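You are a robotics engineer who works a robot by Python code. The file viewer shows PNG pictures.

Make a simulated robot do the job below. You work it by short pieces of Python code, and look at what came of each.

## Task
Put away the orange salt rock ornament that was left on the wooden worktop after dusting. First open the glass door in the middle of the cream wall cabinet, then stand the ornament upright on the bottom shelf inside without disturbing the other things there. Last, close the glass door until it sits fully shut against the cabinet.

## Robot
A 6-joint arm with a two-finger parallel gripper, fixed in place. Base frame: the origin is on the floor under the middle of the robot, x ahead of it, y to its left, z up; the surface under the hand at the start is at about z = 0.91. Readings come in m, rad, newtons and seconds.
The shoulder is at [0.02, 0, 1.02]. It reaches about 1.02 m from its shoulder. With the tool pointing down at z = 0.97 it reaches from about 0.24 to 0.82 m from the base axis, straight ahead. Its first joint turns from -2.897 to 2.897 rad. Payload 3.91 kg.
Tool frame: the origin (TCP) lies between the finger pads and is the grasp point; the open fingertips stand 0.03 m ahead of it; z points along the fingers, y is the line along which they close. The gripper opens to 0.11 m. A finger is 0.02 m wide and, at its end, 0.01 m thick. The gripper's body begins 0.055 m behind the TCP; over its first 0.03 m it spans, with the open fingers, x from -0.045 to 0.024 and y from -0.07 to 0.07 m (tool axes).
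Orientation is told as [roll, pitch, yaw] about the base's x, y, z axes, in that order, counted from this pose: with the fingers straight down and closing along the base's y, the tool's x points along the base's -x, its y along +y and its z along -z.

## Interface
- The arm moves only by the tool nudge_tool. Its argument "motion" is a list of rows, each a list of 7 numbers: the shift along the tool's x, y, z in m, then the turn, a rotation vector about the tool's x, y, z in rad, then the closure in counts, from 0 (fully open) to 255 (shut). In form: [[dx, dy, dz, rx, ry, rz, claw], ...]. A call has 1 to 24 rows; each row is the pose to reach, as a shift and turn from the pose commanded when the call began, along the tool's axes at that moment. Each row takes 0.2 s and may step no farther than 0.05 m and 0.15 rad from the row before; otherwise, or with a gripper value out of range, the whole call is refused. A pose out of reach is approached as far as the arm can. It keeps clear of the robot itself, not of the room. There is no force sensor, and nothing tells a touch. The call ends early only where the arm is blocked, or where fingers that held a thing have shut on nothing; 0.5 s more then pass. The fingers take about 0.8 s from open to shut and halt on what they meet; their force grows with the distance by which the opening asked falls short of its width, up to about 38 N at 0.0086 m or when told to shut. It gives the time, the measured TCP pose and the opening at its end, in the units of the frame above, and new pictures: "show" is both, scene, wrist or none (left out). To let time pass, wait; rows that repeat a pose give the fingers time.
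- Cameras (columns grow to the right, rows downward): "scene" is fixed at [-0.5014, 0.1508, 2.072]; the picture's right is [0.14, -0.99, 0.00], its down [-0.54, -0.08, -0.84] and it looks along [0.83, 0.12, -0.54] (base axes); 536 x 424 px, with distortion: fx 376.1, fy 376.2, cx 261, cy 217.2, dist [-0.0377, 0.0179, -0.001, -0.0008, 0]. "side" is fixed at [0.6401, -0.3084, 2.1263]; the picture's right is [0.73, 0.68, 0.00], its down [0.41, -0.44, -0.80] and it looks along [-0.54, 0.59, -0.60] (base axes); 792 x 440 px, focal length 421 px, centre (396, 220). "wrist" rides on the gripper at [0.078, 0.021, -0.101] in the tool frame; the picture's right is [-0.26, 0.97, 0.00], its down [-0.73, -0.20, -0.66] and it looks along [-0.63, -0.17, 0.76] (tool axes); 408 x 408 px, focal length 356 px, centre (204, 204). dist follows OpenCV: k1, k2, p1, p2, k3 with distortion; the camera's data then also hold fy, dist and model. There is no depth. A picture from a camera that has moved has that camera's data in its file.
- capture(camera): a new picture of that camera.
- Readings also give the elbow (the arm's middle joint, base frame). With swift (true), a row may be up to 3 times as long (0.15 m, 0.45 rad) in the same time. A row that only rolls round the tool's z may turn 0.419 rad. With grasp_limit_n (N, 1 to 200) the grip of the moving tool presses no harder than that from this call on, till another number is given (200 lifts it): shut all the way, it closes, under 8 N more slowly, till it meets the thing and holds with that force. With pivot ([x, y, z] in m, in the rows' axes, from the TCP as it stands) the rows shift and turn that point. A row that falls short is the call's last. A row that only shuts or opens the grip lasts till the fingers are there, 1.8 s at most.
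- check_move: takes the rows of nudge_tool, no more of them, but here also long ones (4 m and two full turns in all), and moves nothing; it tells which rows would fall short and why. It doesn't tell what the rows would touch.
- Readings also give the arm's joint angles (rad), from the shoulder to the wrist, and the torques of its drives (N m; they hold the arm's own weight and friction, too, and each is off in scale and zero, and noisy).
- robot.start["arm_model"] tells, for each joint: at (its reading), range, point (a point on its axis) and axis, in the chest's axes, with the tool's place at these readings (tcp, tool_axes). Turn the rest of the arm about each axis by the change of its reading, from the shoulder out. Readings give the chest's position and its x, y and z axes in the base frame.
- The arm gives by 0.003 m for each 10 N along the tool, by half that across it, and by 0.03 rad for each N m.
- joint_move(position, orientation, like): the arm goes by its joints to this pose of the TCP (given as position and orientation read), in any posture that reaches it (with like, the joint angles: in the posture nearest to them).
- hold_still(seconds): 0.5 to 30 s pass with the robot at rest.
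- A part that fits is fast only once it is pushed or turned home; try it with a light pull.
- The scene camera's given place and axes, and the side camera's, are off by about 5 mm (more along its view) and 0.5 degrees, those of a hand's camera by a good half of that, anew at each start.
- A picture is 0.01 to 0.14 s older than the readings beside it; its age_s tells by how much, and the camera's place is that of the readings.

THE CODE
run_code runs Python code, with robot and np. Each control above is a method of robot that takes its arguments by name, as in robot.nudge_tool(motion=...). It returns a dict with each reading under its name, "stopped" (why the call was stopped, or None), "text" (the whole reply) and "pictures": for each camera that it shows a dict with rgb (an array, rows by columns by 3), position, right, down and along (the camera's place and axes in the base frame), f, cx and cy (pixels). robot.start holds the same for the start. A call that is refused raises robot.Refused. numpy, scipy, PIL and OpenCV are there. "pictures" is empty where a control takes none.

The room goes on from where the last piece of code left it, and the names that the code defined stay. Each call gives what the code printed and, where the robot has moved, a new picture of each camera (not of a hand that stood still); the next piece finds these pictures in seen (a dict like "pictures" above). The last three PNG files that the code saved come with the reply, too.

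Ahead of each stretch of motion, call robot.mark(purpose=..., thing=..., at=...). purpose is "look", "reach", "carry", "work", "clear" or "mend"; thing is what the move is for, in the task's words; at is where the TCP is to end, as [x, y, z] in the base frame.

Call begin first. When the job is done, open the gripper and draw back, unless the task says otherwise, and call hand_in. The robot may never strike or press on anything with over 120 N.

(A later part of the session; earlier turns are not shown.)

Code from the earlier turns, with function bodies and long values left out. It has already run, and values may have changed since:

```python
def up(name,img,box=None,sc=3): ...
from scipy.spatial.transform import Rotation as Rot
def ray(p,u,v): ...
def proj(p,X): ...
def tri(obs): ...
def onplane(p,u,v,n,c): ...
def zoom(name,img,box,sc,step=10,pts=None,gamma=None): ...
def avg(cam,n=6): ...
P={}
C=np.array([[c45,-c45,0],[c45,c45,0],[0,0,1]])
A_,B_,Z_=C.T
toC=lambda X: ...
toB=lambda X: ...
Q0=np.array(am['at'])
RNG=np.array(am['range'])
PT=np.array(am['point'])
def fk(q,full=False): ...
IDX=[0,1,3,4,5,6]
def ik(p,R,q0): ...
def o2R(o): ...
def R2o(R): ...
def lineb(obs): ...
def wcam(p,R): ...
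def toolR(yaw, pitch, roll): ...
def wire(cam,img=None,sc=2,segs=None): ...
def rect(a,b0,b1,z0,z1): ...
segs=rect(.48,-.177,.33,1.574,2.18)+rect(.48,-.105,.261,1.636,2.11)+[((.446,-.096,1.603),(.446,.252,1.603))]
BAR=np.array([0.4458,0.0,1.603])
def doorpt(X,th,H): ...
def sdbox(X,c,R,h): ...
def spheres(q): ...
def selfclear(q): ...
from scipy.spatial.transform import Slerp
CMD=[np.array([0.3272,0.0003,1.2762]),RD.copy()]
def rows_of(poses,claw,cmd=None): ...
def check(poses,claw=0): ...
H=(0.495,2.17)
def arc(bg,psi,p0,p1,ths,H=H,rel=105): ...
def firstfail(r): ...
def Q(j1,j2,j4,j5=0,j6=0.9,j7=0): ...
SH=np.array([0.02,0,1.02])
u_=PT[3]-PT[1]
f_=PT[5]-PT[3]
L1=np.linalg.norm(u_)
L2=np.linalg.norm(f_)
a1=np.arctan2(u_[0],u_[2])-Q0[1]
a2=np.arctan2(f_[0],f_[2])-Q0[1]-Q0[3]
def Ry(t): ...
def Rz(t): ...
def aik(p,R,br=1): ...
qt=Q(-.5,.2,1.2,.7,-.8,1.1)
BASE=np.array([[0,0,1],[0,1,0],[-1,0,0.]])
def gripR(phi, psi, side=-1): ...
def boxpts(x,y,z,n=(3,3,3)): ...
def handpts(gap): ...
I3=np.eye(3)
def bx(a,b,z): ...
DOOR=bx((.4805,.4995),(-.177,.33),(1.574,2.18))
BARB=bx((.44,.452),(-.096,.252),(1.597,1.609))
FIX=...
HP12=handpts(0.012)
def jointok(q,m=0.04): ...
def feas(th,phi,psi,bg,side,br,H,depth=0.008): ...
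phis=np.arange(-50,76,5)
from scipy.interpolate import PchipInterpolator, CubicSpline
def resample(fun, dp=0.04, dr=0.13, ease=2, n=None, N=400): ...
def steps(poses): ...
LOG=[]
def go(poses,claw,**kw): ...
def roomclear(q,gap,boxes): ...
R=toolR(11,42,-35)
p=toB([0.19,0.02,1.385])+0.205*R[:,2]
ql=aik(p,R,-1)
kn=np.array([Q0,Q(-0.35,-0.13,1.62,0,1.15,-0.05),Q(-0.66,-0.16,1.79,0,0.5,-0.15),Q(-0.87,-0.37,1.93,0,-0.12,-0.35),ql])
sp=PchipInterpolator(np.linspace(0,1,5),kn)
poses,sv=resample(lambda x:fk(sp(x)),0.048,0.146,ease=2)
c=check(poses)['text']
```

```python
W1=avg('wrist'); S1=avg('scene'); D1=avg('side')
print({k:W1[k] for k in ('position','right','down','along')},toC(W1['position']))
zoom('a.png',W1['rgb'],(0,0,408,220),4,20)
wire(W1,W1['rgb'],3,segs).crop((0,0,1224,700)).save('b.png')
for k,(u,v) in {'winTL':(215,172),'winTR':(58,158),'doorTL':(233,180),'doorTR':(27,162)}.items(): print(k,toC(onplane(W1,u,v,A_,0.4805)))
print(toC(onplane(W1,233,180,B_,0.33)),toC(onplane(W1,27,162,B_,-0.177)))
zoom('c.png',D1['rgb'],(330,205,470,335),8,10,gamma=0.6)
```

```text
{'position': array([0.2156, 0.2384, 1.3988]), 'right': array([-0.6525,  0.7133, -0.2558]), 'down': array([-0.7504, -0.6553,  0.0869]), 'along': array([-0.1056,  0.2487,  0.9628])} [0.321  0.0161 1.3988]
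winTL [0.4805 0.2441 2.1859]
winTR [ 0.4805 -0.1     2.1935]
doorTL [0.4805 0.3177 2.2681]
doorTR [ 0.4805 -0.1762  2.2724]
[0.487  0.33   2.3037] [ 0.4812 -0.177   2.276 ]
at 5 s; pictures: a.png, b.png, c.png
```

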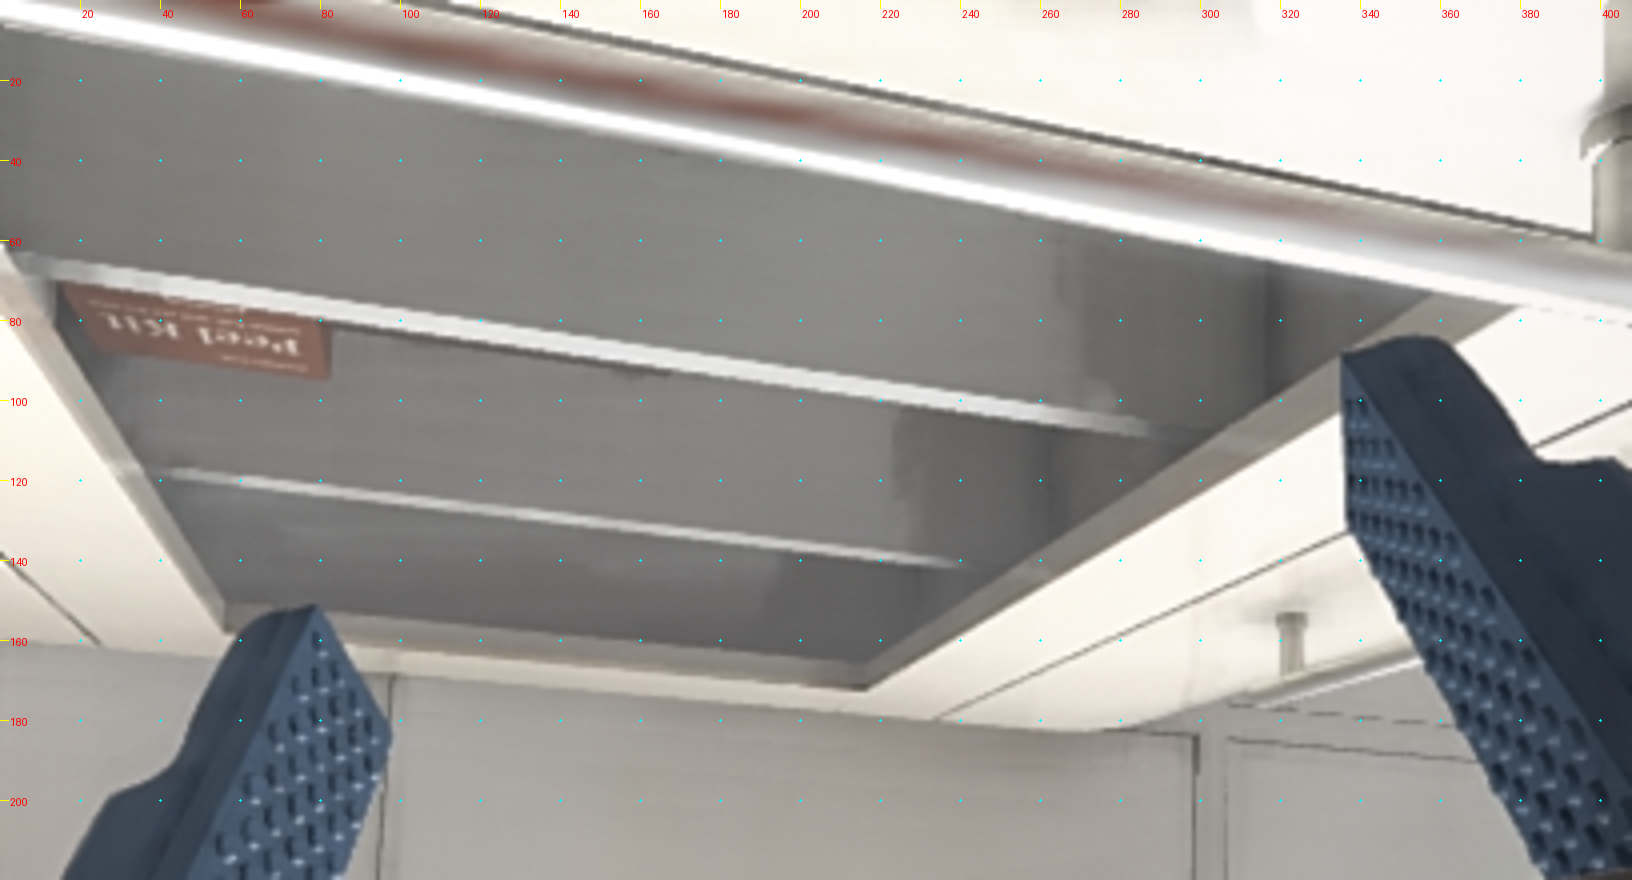

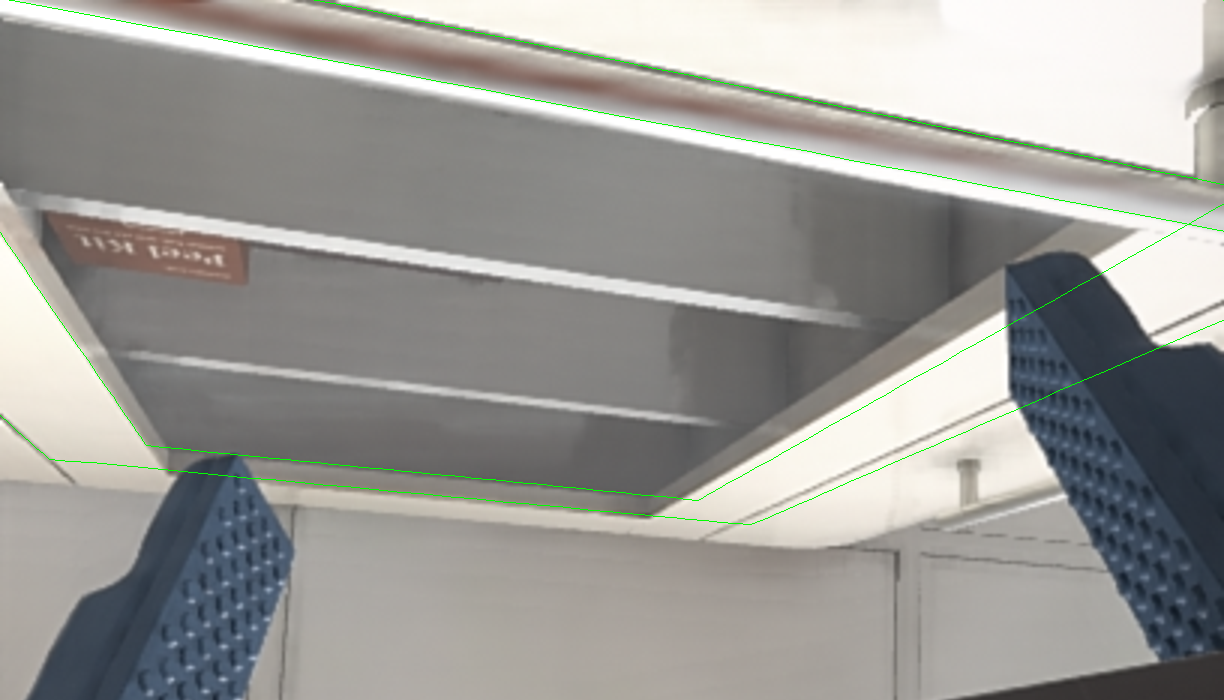

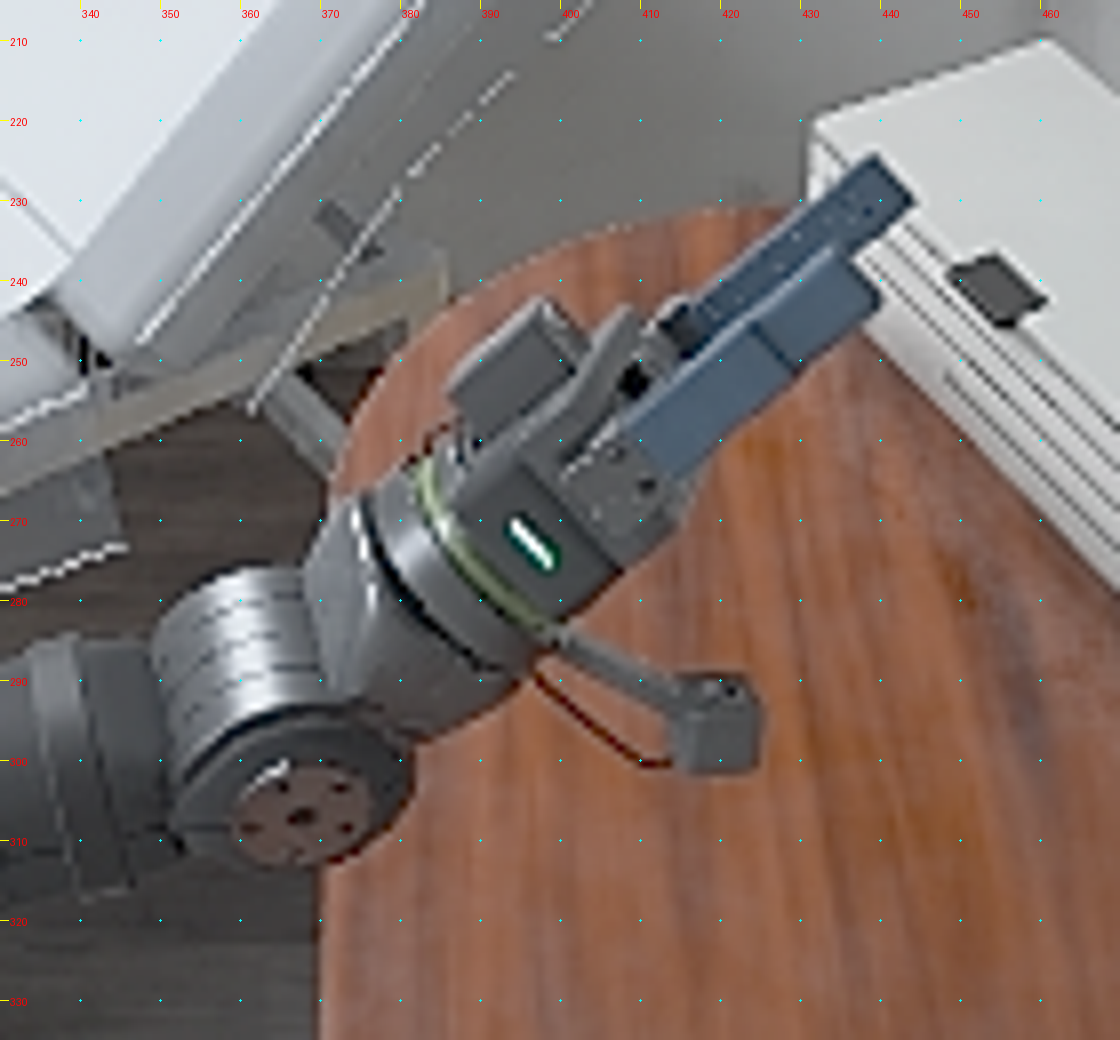

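```python
def tips(p,R,gap):
    return np.array([p+R@[x,sg*(gap/2+t),0.03] for sg in (1,-1) for x in (-.01,.01) for t in (0,.01)])
T=tips(*CMD,0.11)
zoom('a.png',S1['rgb'],(205,210,305,305),10,10,pts=proj(S1,T))
zoom('b.png',D1['rgb'],(400,215,460,275),14,5,pts=proj(D1,T),gamma=0.7)
print(proj(W1,T))
def sidepose(th,hinge,p,R):
    # th in degrees of opening; hinge=(a,b,sign)
    Rr=Rz(hinge[2]*np.radians(th)); h=toB([hinge[0],hinge[1],0]); return h+Rr@(p-h),Rr@R
for phi in (38,):
  R=gripR(phi,0); p=toB(BAR+[0,0.07,0])-0.012*R[:,2]
  for hg in ((0.49,0.33,-1),(0.49,-0.177,1)):
    print(phi,hg)
    for th in range(0,101,10):
        pp,RR=sidepose(th,hg,p,R); q=aik(pp,RR,-1); print('  ',th,toC(pp),toC(pp-.205*RR[:,2]),np.round(q[IDX],2),np.round(selfclear(q),3))
```

```text
[[339.7106 134.9547]
 [364.6644 129.3875]
 [338.8333  90.3933]
 [366.14    83.7404]
 [ 98.364  188.7998]
 [ 79.0464 193.1096]
 [ 77.7173 154.0111]
 [ 57.0485 159.0468]]
38 (0.49, 0.33, -1)
   0 [0.4363 0.07   1.5956] [0.2748 0.07   1.4694] [-1.1  -0.23  1.61  0.48 -0.55 -2.19] [0.032 0.13 ]
   10 [0.392  0.0833 1.5956] [0.2329 0.1113 1.4694] [-1.31 -0.28  1.64  0.81 -0.77 -2.7 ] [0.04  0.147]
   20 [0.3507 0.104  1.5956] [0.1989 0.1593 1.4694] [-1.54 -0.28  1.64  0.93 -1.08 -3.02] [0.042 0.155]
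   30 [0.3135 0.1317 1.5956] [0.1736 0.2124 1.4694] [-1.74 -0.22  1.6   0.93 -1.38  3.04] [0.039 0.155]
   40 [0.2818 0.1653 1.5956] [0.158  0.2692 1.4694] [-1.89 -0.12  1.53  0.88 -1.65  2.87] [0.032 0.147]
   50 [0.2563 0.204  1.5956] [0.1525 0.3277 1.4694] [-1.97 -0.    1.43  0.81 -1.85  2.71] [0.024 0.139]
   60 [0.238  0.2465 1.5956] [0.1572 0.3864 1.4694] [-2.01  0.13  1.29  0.72 -2.    2.55] [0.02  0.135]
   70 [0.2273 0.2915 1.5956] [0.1721 0.4433 1.4694] [-2.02  0.27  1.13  0.61 -2.1   2.37] [0.032 0.132]
   80 [0.2246 0.3377 1.5956] [0.1966 0.4968 1.4694] [-2.01  0.42  0.94  0.48 -2.14  2.18] [0.052 0.133]
   90 [0.23   0.3837 1.5956] [0.23   0.5452 1.4694] [-1.99  0.59  0.7   0.34 -2.13  1.99] [0.083 0.135]
   100 [0.2433 0.428  1.5956] [0.2713 0.5871 1.4694] [-1.95  0.78  0.38  0.2  -2.05  1.81] [0.145 0.139]
38 (0.49, -0.177, 1)
   0 [0.4363 0.07   1.5956] [0.2748 0.07   1.4694] [-1.1  -0.23  1.61  0.48 -0.55 -2.19] [0.032 0.13 ]
   10 [0.3943 0.0569 1.5956] [0.2352 0.0289 1.4694] [-0.98 -0.35  1.68  0.03 -0.43 -1.61] [0.041 0.116]
   20 [0.3551 0.0368 1.5956] [ 0.2033 -0.0185  1.4694] [-0.76 -0.43  1.73 -0.63 -0.51 -0.76] [0.044 0.084]
   30 [0.32   0.0101 1.5956] [ 0.1801 -0.0707  1.4694] [-0.46 -0.47  1.74 -0.94 -0.83 -0.22] [0.043 0.027]
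   40 [ 0.2901 -0.0223  1.5956] [ 0.1664 -0.1261  1.4694] [-0.15 -0.43  1.73 -0.96 -1.22  0.08] [ 0.04  -0.033]
   50 [ 0.2663 -0.0593  1.5956] [ 0.1625 -0.1831  1.4694] [ 0.06 -0.35  1.68 -0.89 -1.54  0.28] [ 0.03  -0.015]
   60 [ 0.2493 -0.1     1.5956] [ 0.1685 -0.2399  1.4694] [ 0.19 -0.23  1.61 -0.81 -1.79  0.44] [0.013 0.035]
   70 [ 0.2395 -0.1429  1.5956] [ 0.1843 -0.2947  1.4694] [ 0.24 -0.1   1.51 -0.73 -1.97  0.58] [0.    0.086]
   80 [ 0.2374 -0.1869  1.5956] [ 0.2094 -0.346   1.4694] [ 0.25  0.04  1.39 -0.63 -2.1   0.73] [0.011 0.14 ]
   90 [ 0.243  -0.2307  1.5956] [ 0.243  -0.3922  1.4694] [ 0.24  0.17  1.25 -0.52 -2.18  0.9 ] [0.056 0.155]
   100 [ 0.2561 -0.2727  1.5956] [ 0.2841 -0.4318  1.4694] [ 0.21  0.31  1.09 -0.4  -2.22  1.07] [0.111 0.155]
at 5 s; pictures: a.png, b.png
```

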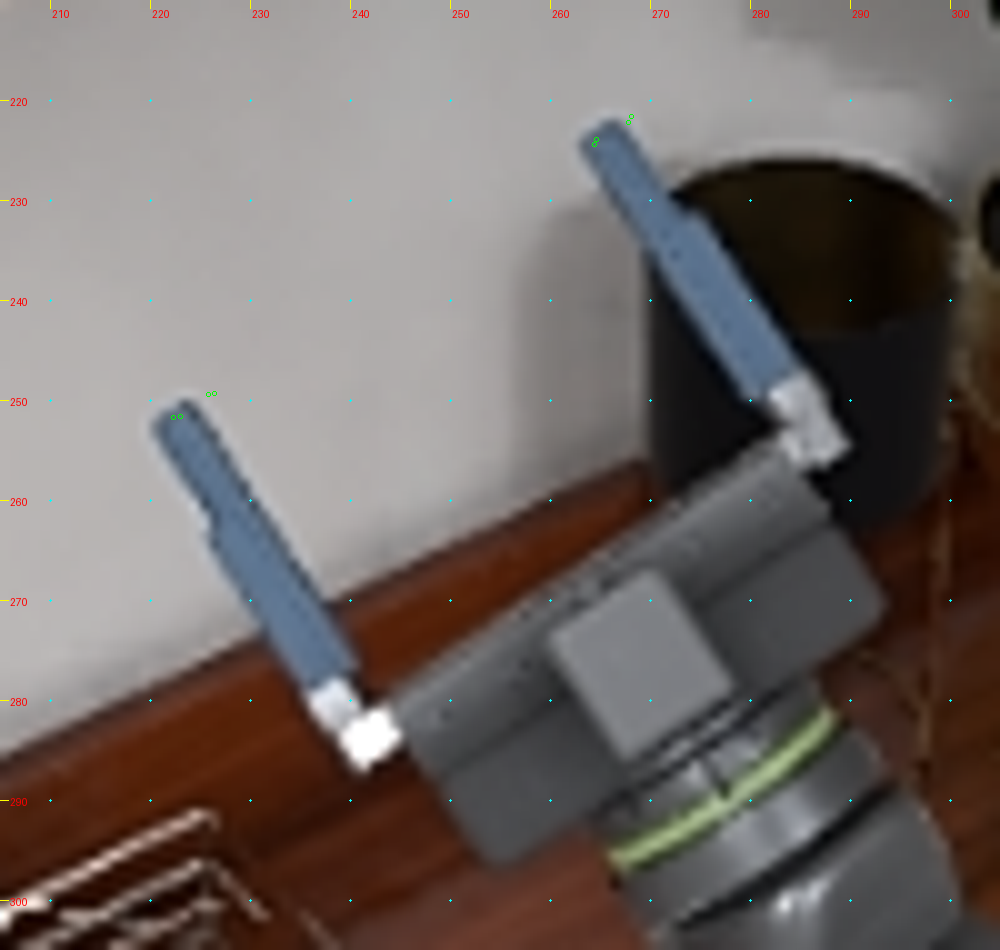

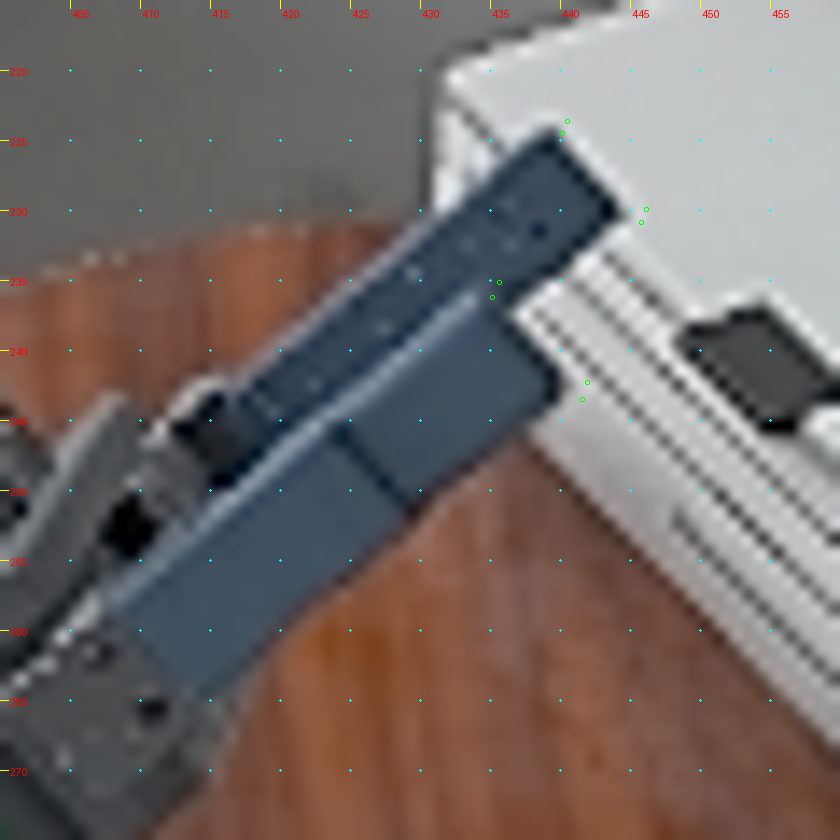

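```python
for phi in (90,80):
  R=gripR(phi,0,1); p=toB(BAR+[0,-0.02,0])-0.012*R[:,2]
  for hg in ((0.49,0.33,-1),(0.49,-0.177,1)):
    print(phi,hg)
    for th in range(0,101,15):
        pp,RR=sidepose(th,hg,p,R); q=aik(pp,RR,-1); print('  ',th,toC(pp),np.round(q[IDX],2),np.round(selfclear(q),3))
claw=lambda g: int(round(255*(1-g/0.11)))
Rg=gripR(85,0,1); pg=toB([0.447,-0.02,1.603])-0.012*Rg[:,2]; ppre=pg-0.062*Rg[:,2]
def lin(P0,P1):
    sl=Slerp([0,1],Rot.from_matrix([P0[1],P1[1]])); a=P0[0].copy(); b=P1[0].copy()
    return lambda x:(a+(b-a)*x,sl(float(np.clip(x,0,1))).as_matrix())
poses,sv=resample(lin(CMD,(ppre,Rg)),0.04,0.147,ease=1); print(steps(poses))
gaps=np.interp(sv,[0,0.6],[0.11,0.028])
for (p,R),g in zip(poses,gaps):
    q=aik(p,R,-1); print(toC(p),np.round(q[IDX],2),np.round(roomclear(q,min(.11,g+.02),FIX+[DOOR,BARB]),3))
```

```text
90 (0.49, 0.33, -1)
   0 [ 0.4458 -0.02    1.591 ] [-0.77  0.15  1.48 -0.   -1.63  1.58] [0.047 0.155]
   15 [0.3567 0.0034 1.591 ] [-0.84 -0.06  1.68  0.   -1.62  1.26] [0.009 0.123]
   30 [0.2767 0.049  1.591 ] [-1.02 -0.24  1.82  0.   -1.58  0.81] [0.046 0.121]
   45 [0.2113 0.1138 1.591 ] [-1.36 -0.33  1.88  0.   -1.55  0.21] [0.07 0.15]
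   60 [0.1648 0.1933 1.591 ] [-1.73 -0.28  1.85  0.   -1.57 -0.42] [0.066 0.155]
   75 [0.1405 0.2821 1.591 ] [-1.95 -0.11  1.73  0.   -1.62 -0.91] [0.043 0.143]
   90 [0.14   0.3742 1.591 ] [-2.04  0.1   1.54  0.   -1.63 -1.26] [0.019 0.132]
90 (0.49, -0.177, 1)
   0 [ 0.4458 -0.02    1.591 ] [-0.77  0.15  1.48 -0.   -1.63  1.58] [0.047 0.155]
   15 [ 0.4067 -0.0368  1.591 ] [-0.73  0.06  1.57 -0.   -1.63  1.89] [0.018 0.152]
   30 [ 0.3732 -0.0631  1.591 ] [-0.65 -0.01  1.64 -0.   -1.63  2.23] [0.004 0.128]
   45 [ 0.3477 -0.0972  1.591 ] [-0.54 -0.06  1.68 -0.   -1.62  2.6 ] [0.001 0.111]
   60 [ 0.3319 -0.1368  1.591 ] [-0.42 -0.07  1.69 -0.   -1.62  2.99] [-0.001  0.104]
   75 [ 0.3269 -0.1791  1.591 ] [-0.3  -0.03  1.66 -0.   -1.63 -2.92] [-0.002  0.113]
   90 [ 0.333  -0.2212  1.591 ] [-0.21  0.03  1.6  -0.   -1.63 -2.57] [0.008 0.138]
80 (0.49, 0.33, -1)
   0 [ 0.4437 -0.02    1.5912] [-0.77  0.06  1.56 -0.   -1.45  1.59] [0.018 0.152]
   15 [0.3547 0.0039 1.5912] [-0.87 -0.15  1.75  0.06 -1.44  1.22] [0.022 0.11 ]
   30 [0.2749 0.05   1.5912] [-1.13 -0.31  1.86  0.13 -1.44  0.69] [0.06  0.133]
   45 [0.2098 0.1152 1.5912] [-1.52 -0.35  1.88  0.17 -1.53  0.04] [0.074 0.155]
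   60 [0.1637 0.1951 1.5912] [-1.85 -0.23  1.81  0.15 -1.67 -0.54] [0.059 0.154]
   75 [0.1399 0.2841 1.5912] [-2.02 -0.04  1.66  0.1  -1.76 -0.96] [0.033 0.135]
   90 [0.14   0.3763 1.5912] [-2.07  0.18  1.44  0.05 -1.79 -1.28] [0.022 0.129]
80 (0.49, -0.177, 1)
   0 [ 0.4437 -0.02    1.5912] [-0.77  0.06  1.56 -0.   -1.45  1.59] [0.018 0.152]
   15 [ 0.4047 -0.0373  1.5912] [-0.69 -0.02  1.65 -0.06 -1.46  1.93] [0.004 0.126]
   30 [ 0.3714 -0.0642  1.5912] [-0.58 -0.08  1.7  -0.12 -1.48  2.3 ] [0.004 0.104]
   45 [ 0.3463 -0.0987  1.5912] [-0.44 -0.1   1.71 -0.16 -1.53  2.7 ] [0.002 0.092]
   60 [ 0.3309 -0.1386  1.5912] [-0.31 -0.08  1.69 -0.17 -1.61  3.09] [-0.001  0.097]
   75 [ 0.3264 -0.1811  1.5912] [-0.2  -0.01  1.63 -0.17 -1.68 -2.83] [-0.     0.122]
   90 [ 0.333  -0.2233  1.5912] [-0.13  0.08  1.54 -0.14 -1.73 -2.5 ] [0.024 0.155]
(16, np.float64(0.00816717308095901), 0.13904988114291814)
[0.343  0.0467 1.5224] [-0.93 -0.47  1.96 -0.09 -0.67 -0.45] [0.087 0.201]
[0.3497 0.0421 1.5228] [-0.86 -0.43  1.96 -0.22 -0.76 -0.18] [0.077 0.199]
[0.3564 0.0375 1.5233] [-0.8  -0.39  1.95 -0.29 -0.86  0.04] [0.068 0.192]
[0.3632 0.0329 1.5238] [-0.76 -0.35  1.94 -0.34 -0.97  0.21] [0.061 0.186]
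[0.3699 0.0283 1.5243] [-0.73 -0.3   1.92 -0.35 -1.07  0.36] [0.056 0.18 ]
[0.3766 0.0237 1.5247] [-0.71 -0.25  1.91 -0.35 -1.16  0.49] [0.053 0.175]
[0.3833 0.0191 1.5252] [-0.7  -0.2   1.89 -0.34 -1.25  0.62] [0.049 0.17 ]
[0.3901 0.0145 1.5257] [-0.69 -0.15  1.86 -0.32 -1.33  0.73] [0.046 0.166]
[0.3968 0.0099 1.5262] [-0.69 -0.11  1.84 -0.3  -1.41  0.85] [0.044 0.162]
[0.4035 0.0053 1.5267] [-0.7  -0.06  1.81 -0.27 -1.48  0.96] [0.042 0.158]
[0.4103 0.0007 1.5271] [-0.71 -0.02  1.79 -0.23 -1.53  1.07] [0.039 0.153]
[ 0.417  -0.0039  1.5276] [-0.72  0.02  1.76 -0.18 -1.59  1.18] [0.033 0.148]
[ 0.4237 -0.0085  1.5281] [-0.73  0.05  1.73 -0.14 -1.63  1.3 ] [0.028 0.145]
[ 0.4305 -0.0131  1.5286] [-0.75  0.09  1.7  -0.08 -1.66  1.41] [0.023 0.141]
[ 0.4372 -0.0177  1.529 ] [-0.76  0.12  1.67 -0.03 -1.69  1.53] [0.019 0.138]
[ 0.4406 -0.02    1.5293] [-0.77  0.13  1.66 -0.   -1.7   1.58] [0.018 0.137]
at 5 s; pictures: none, as the robot has not moved
```

```python
f0=lin(CMD,(ppre,Rg))
def f(x):
    p,R=f0(x); return p-Z_*0.012*np.sin(np.pi*x),R
poses,sv=resample(f,0.04,0.147,ease=1)
cl=[claw(g) for g in np.interp(sv,[0,0.55],[0.11,0.028])]
c=check(poses,cl)['text']; print(steps(poses),c)
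if c.startswith('every row'):
    robot.mark(purpose='reach',thing='handle of the glass door',at=[float(x) for x in pg])
    r=go(poses,cl)
W2=avg('wrist'); S2=avg('scene'); D2=avg('side'); M2=(np.array(r['position']),o2R(r['orientation']),r['finger_gap'])
T=tips(*CMD,r['finger_gap']); bar=toB([[BAR[0],b,BAR[2]] for b in (-0.096,-0.072,-0.02,0.05,0.15,0.252)])
zoom('a.png',S2['rgb'],(205,160,305,260),10,10,pts=proj(S2,np.vstack([T,bar])))
zoom('b.png',D2['rgb'],(450,190,540,310),10,5,pts=proj(D2,np.vstack([T,bar])),gamma=0.7)
zoom('c.png',W2['rgb'],(0,0,408,300),3,20,pts=proj(W2,np.vstack([T,bar])))
```

```text
(16, np.float64(0.008664040809865556), 0.13904988114291814) every row is in reach
stopped None | t 8.4 | tcpC [ 0.4411 -0.0205  1.5288] | errC [ 0.0005 -0.0005 -0.0005] rot [-0.004   0.0023  0.0024] | gap 0.0282
 q [-0.77, 0.127, 0.0, 1.66, -0.005, -1.7, 1.588] tau [0.44, -12.56, -0.31, -8.41, 0.09, 0.0, -0.23]
at 8 s; pictures: scene, wrist, side, a.png, b.png, c.png
```

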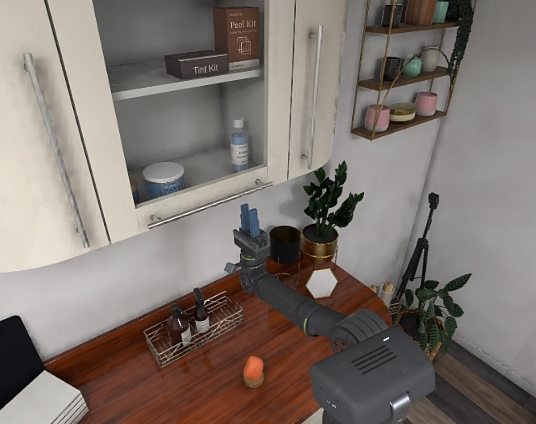

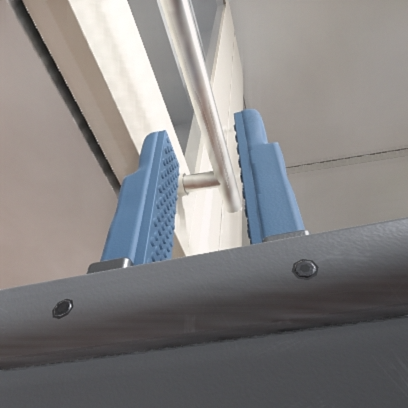

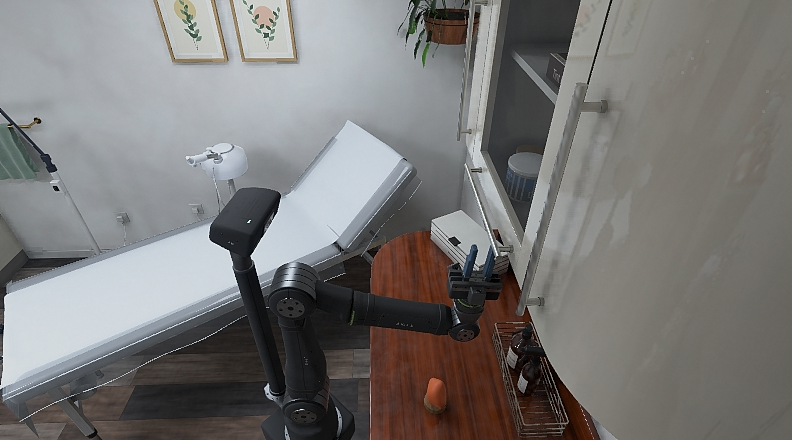

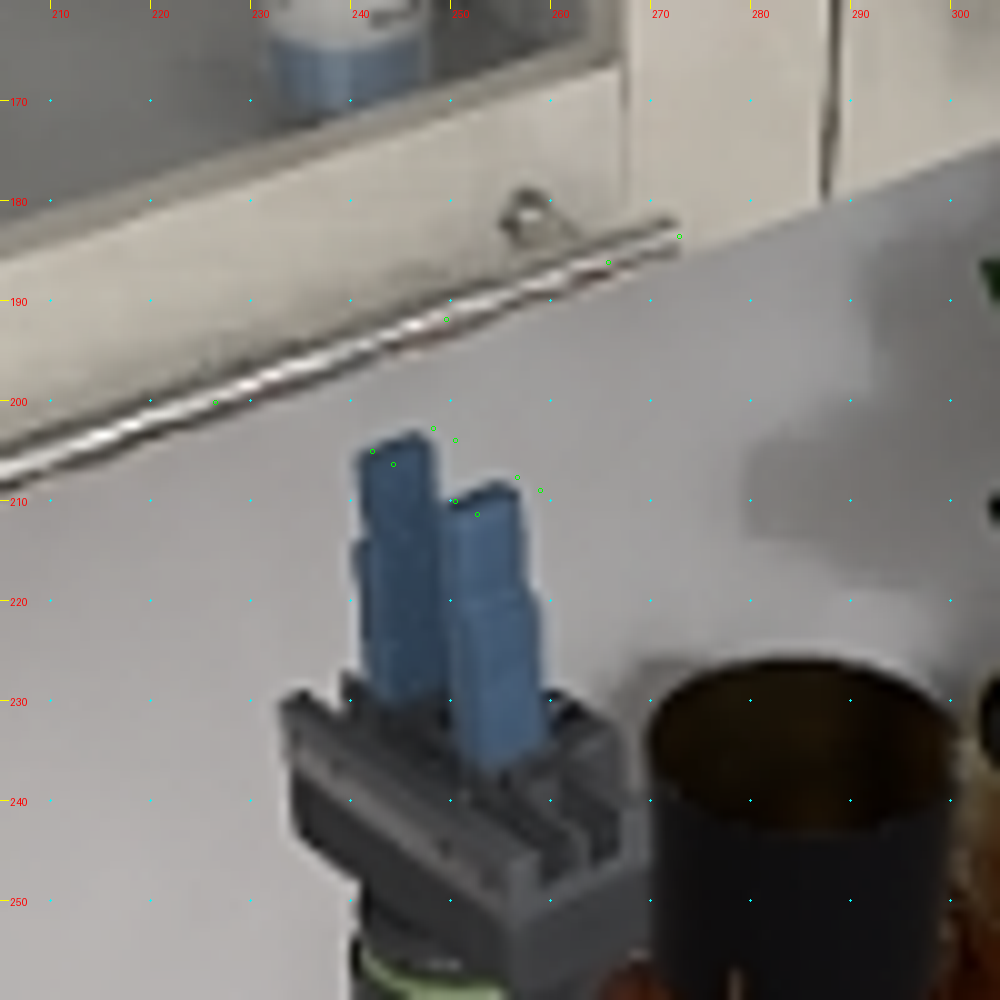

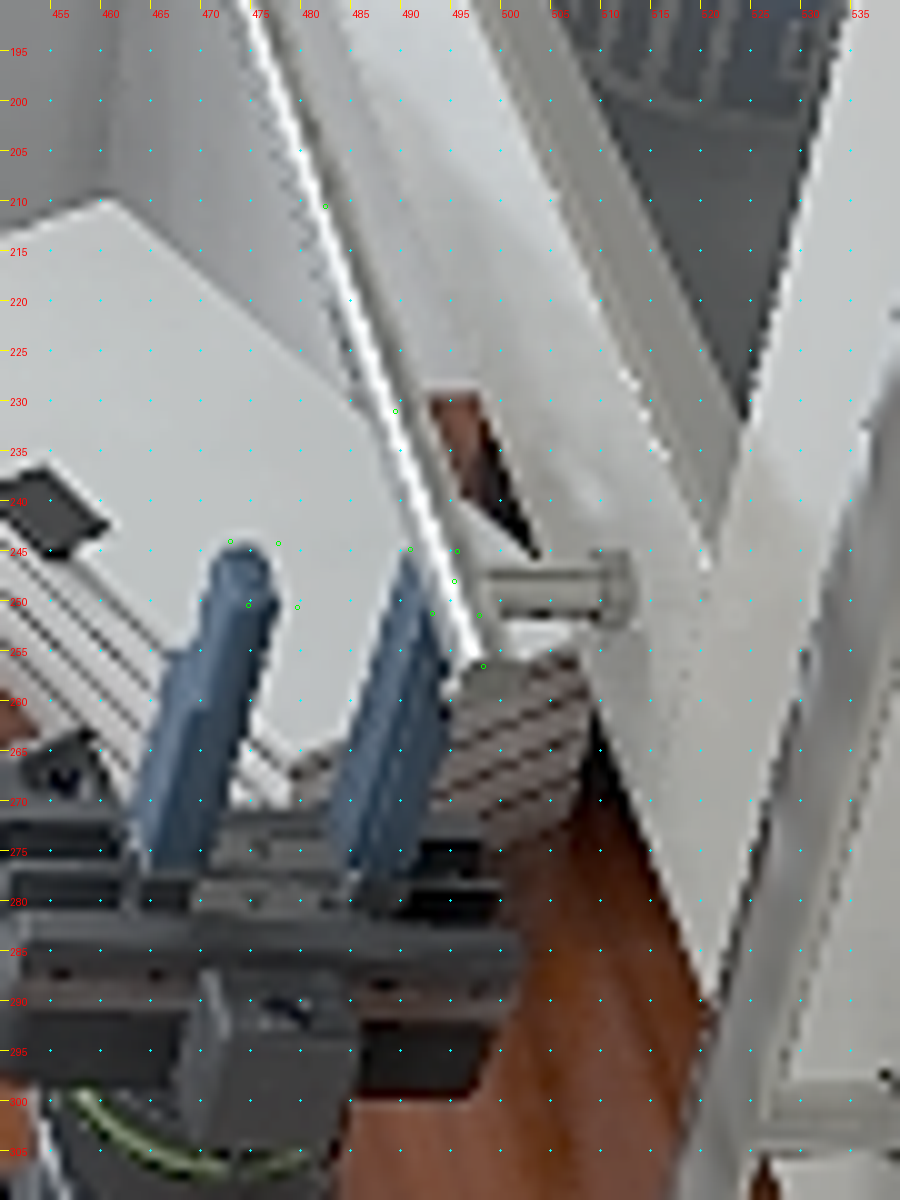

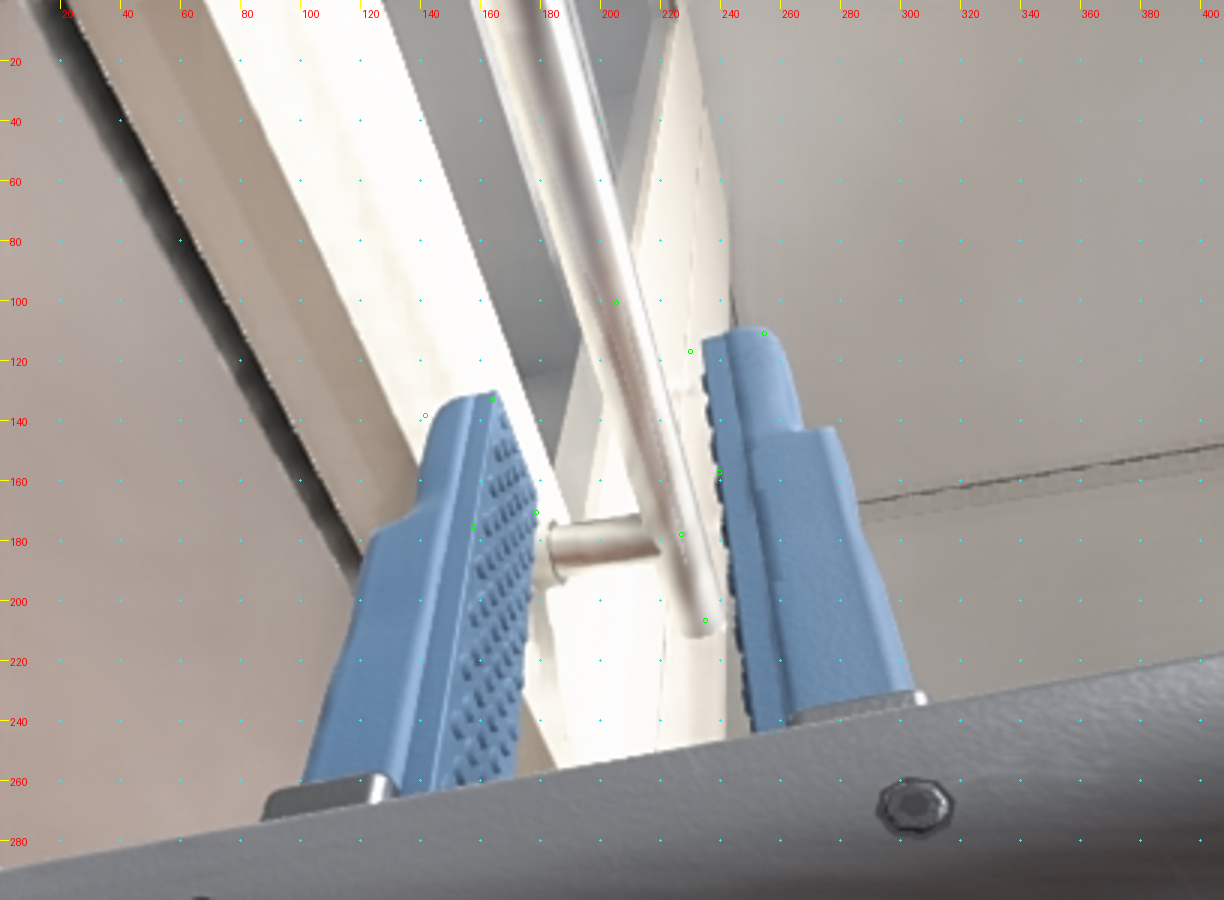

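```python
pg=toB([0.448,-0.02,1.603])-0.012*Rg[:,2]
p0=CMD[0].copy(); lat=(pg-p0)-Rg[:,2]*((pg-p0)@Rg[:,2])
poses=[(p0+lat+(pg-p0-lat)*x,Rg) for x in (0.15,0.42,0.7,0.9,1.0,1.0)]
r=go(poses,[claw(0.028)]*5+[255],grasp_limit_n=15)
if not r['stopped'] and 0.006<r['finger_gap']<0.016:
    robot.mark(purpose='work',thing='glass door',at=[float(x) for x in pg-0.015*A_])
    r=go([(pg-d*A_,Rg) for d in (0.003,0.008,0.013,0.015)],255)
W3=avg('wrist'); S3=avg('scene'); D3=avg('side')
zoom('a.png',S3['rgb'],(30,0,330,260),5,20,pts=proj(S2,bar))
zoom('b.png',D3['rgb'],(440,0,640,320),4,20,pts=proj(D2,bar))
```

```text
stopped None | t 11.0 | tcpC [ 0.4476 -0.0197  1.5913] | errC [0.0006 0.0003 0.0003] rot [-0.002   0.0013 -0.0006] | gap 0.0124
 q [-0.77, 0.112, 0.0, 1.52, -0.005, -1.543, 1.585] tau [-0.05, -12.53, -0.28, -8.99, 0.16, -0.09, -0.2]
stopped None | t 12.1 | tcpC [ 0.4332 -0.018   1.5914] | errC [0.0013 0.002  0.0004] rot [-0.005   0.0034 -0.0126] | gap 0.0128
 q [-0.771, 0.079, 0.0, 1.552, -0.005, -1.541, 1.573] tau [1.85, -13.83, -0.29, -8.97, 1.22, -0.83, 0.21]
at 12 s; pictures: scene, wrist, side, a.png, b.png
```

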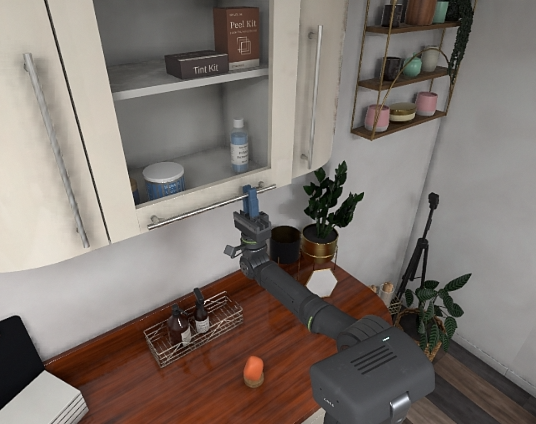

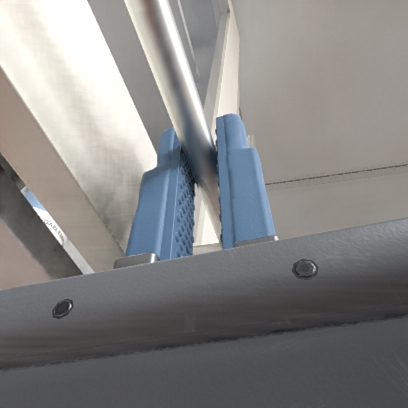

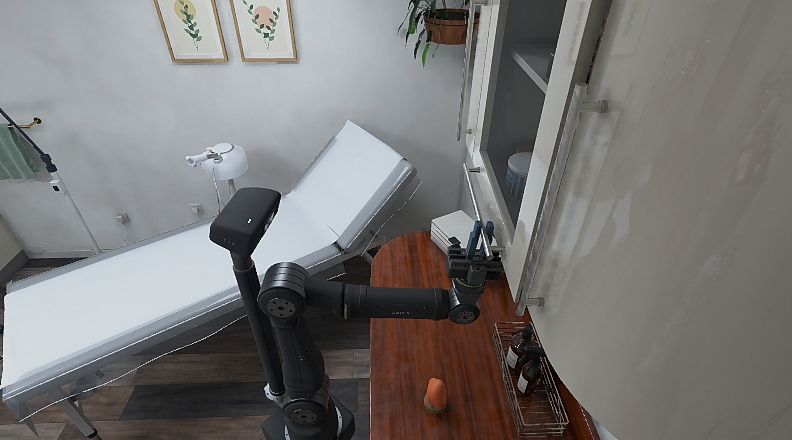

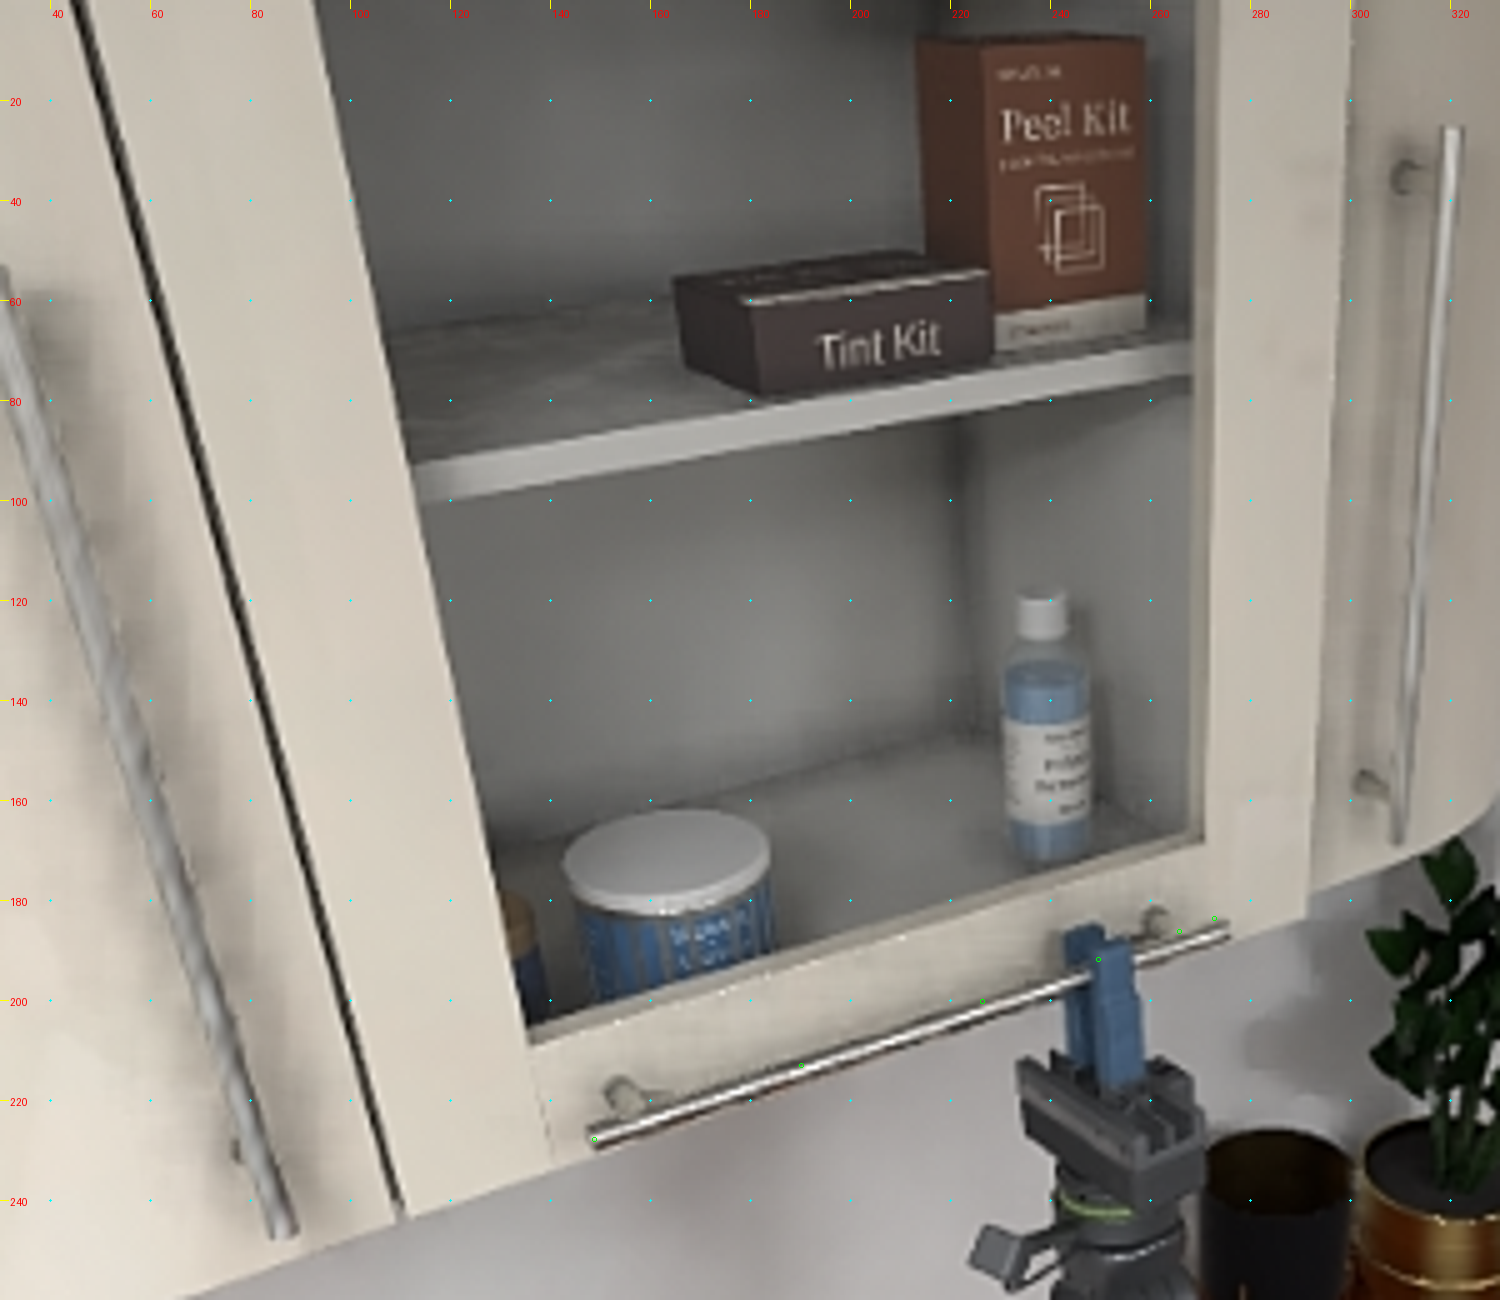

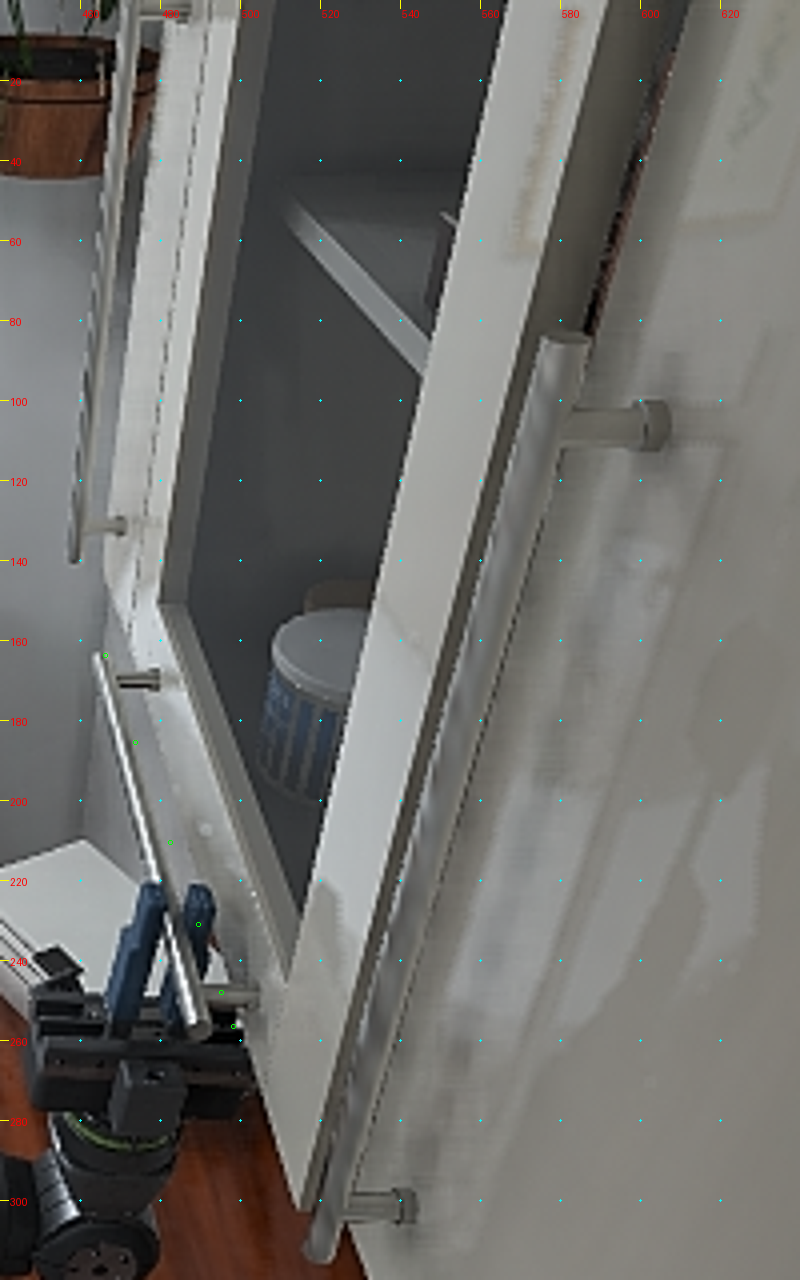

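```python
HG=(0.488,0.326,-1)
fd=lambda th: sidepose(th,HG,pg,Rg)
poses,sv=resample(lambda x:fd(2.5+42.5*x),0.026,0.1,ease=2)
c=check(poses,255)['text']; print(steps(poses),c)
if c.startswith('every row'):
    robot.mark(purpose='work',thing='glass door',at=[float(x) for x in poses[-1][0]])
    r=go(poses,255,grasp_limit_n=10)
W4=avg('wrist'); S4=avg('scene'); D4=avg('side'); M4=(np.array(r['position']),o2R(r['orientation']),r['finger_gap'])
DP={k:P[k] for k in ('barL','barR','postL','postR','winL','winR')}; DP['BL']=toB([.4805,.33,1.574]); DP['BR']=toB([.4805,-.176,1.574])
X=np.array([sidepose(45,(0.486,0.33,-1),x,I3)[0] for x in DP.values()])
zoom('a.png',S4['rgb'],(90,180,340,300),6,10,pts=proj(S4,X))
zoom('b.png',D4['rgb'],(300,110,540,260),6,10,pts=proj(D4,X))
print(proj(S4,X),proj(D4,X))
```

```text
(12, np.float64(0.025839103235480228), 0.07417649320975915) every row is in reach
stopped None | t 14.9 | tcpC [0.2135 0.1092 1.5902] | errC [-0.0008 -0.0012 -0.0008] rot [ 0.0023 -0.0033 -0.0082] | gap 0.0123
 q [-1.414, -0.34, 0.0, 1.885, 0.087, -1.534, 0.147] tau [-0.79, 2.48, -0.35, -7.8, -0.29, 1.08, 0.05]
[[133.4708 245.3947]
 [303.3703 261.7039]
 [151.4479 238.1574]
 [292.1145 250.7228]
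 [133.8063 222.7142]
 [310.0279 237.813 ]
 [109.4582 243.8311]
 [342.5587 265.516 ]] [[446.1811 153.603 ]
 [346.5364 211.9765]
 [451.0624 162.7167]
 [365.7426 213.8357]
 [460.582  145.7668]
 [353.48   207.4514]
 [473.4051 157.9934]
 [329.1041 247.3796]]
at 15 s; pictures: scene, wrist, side, a.png, b.png
```

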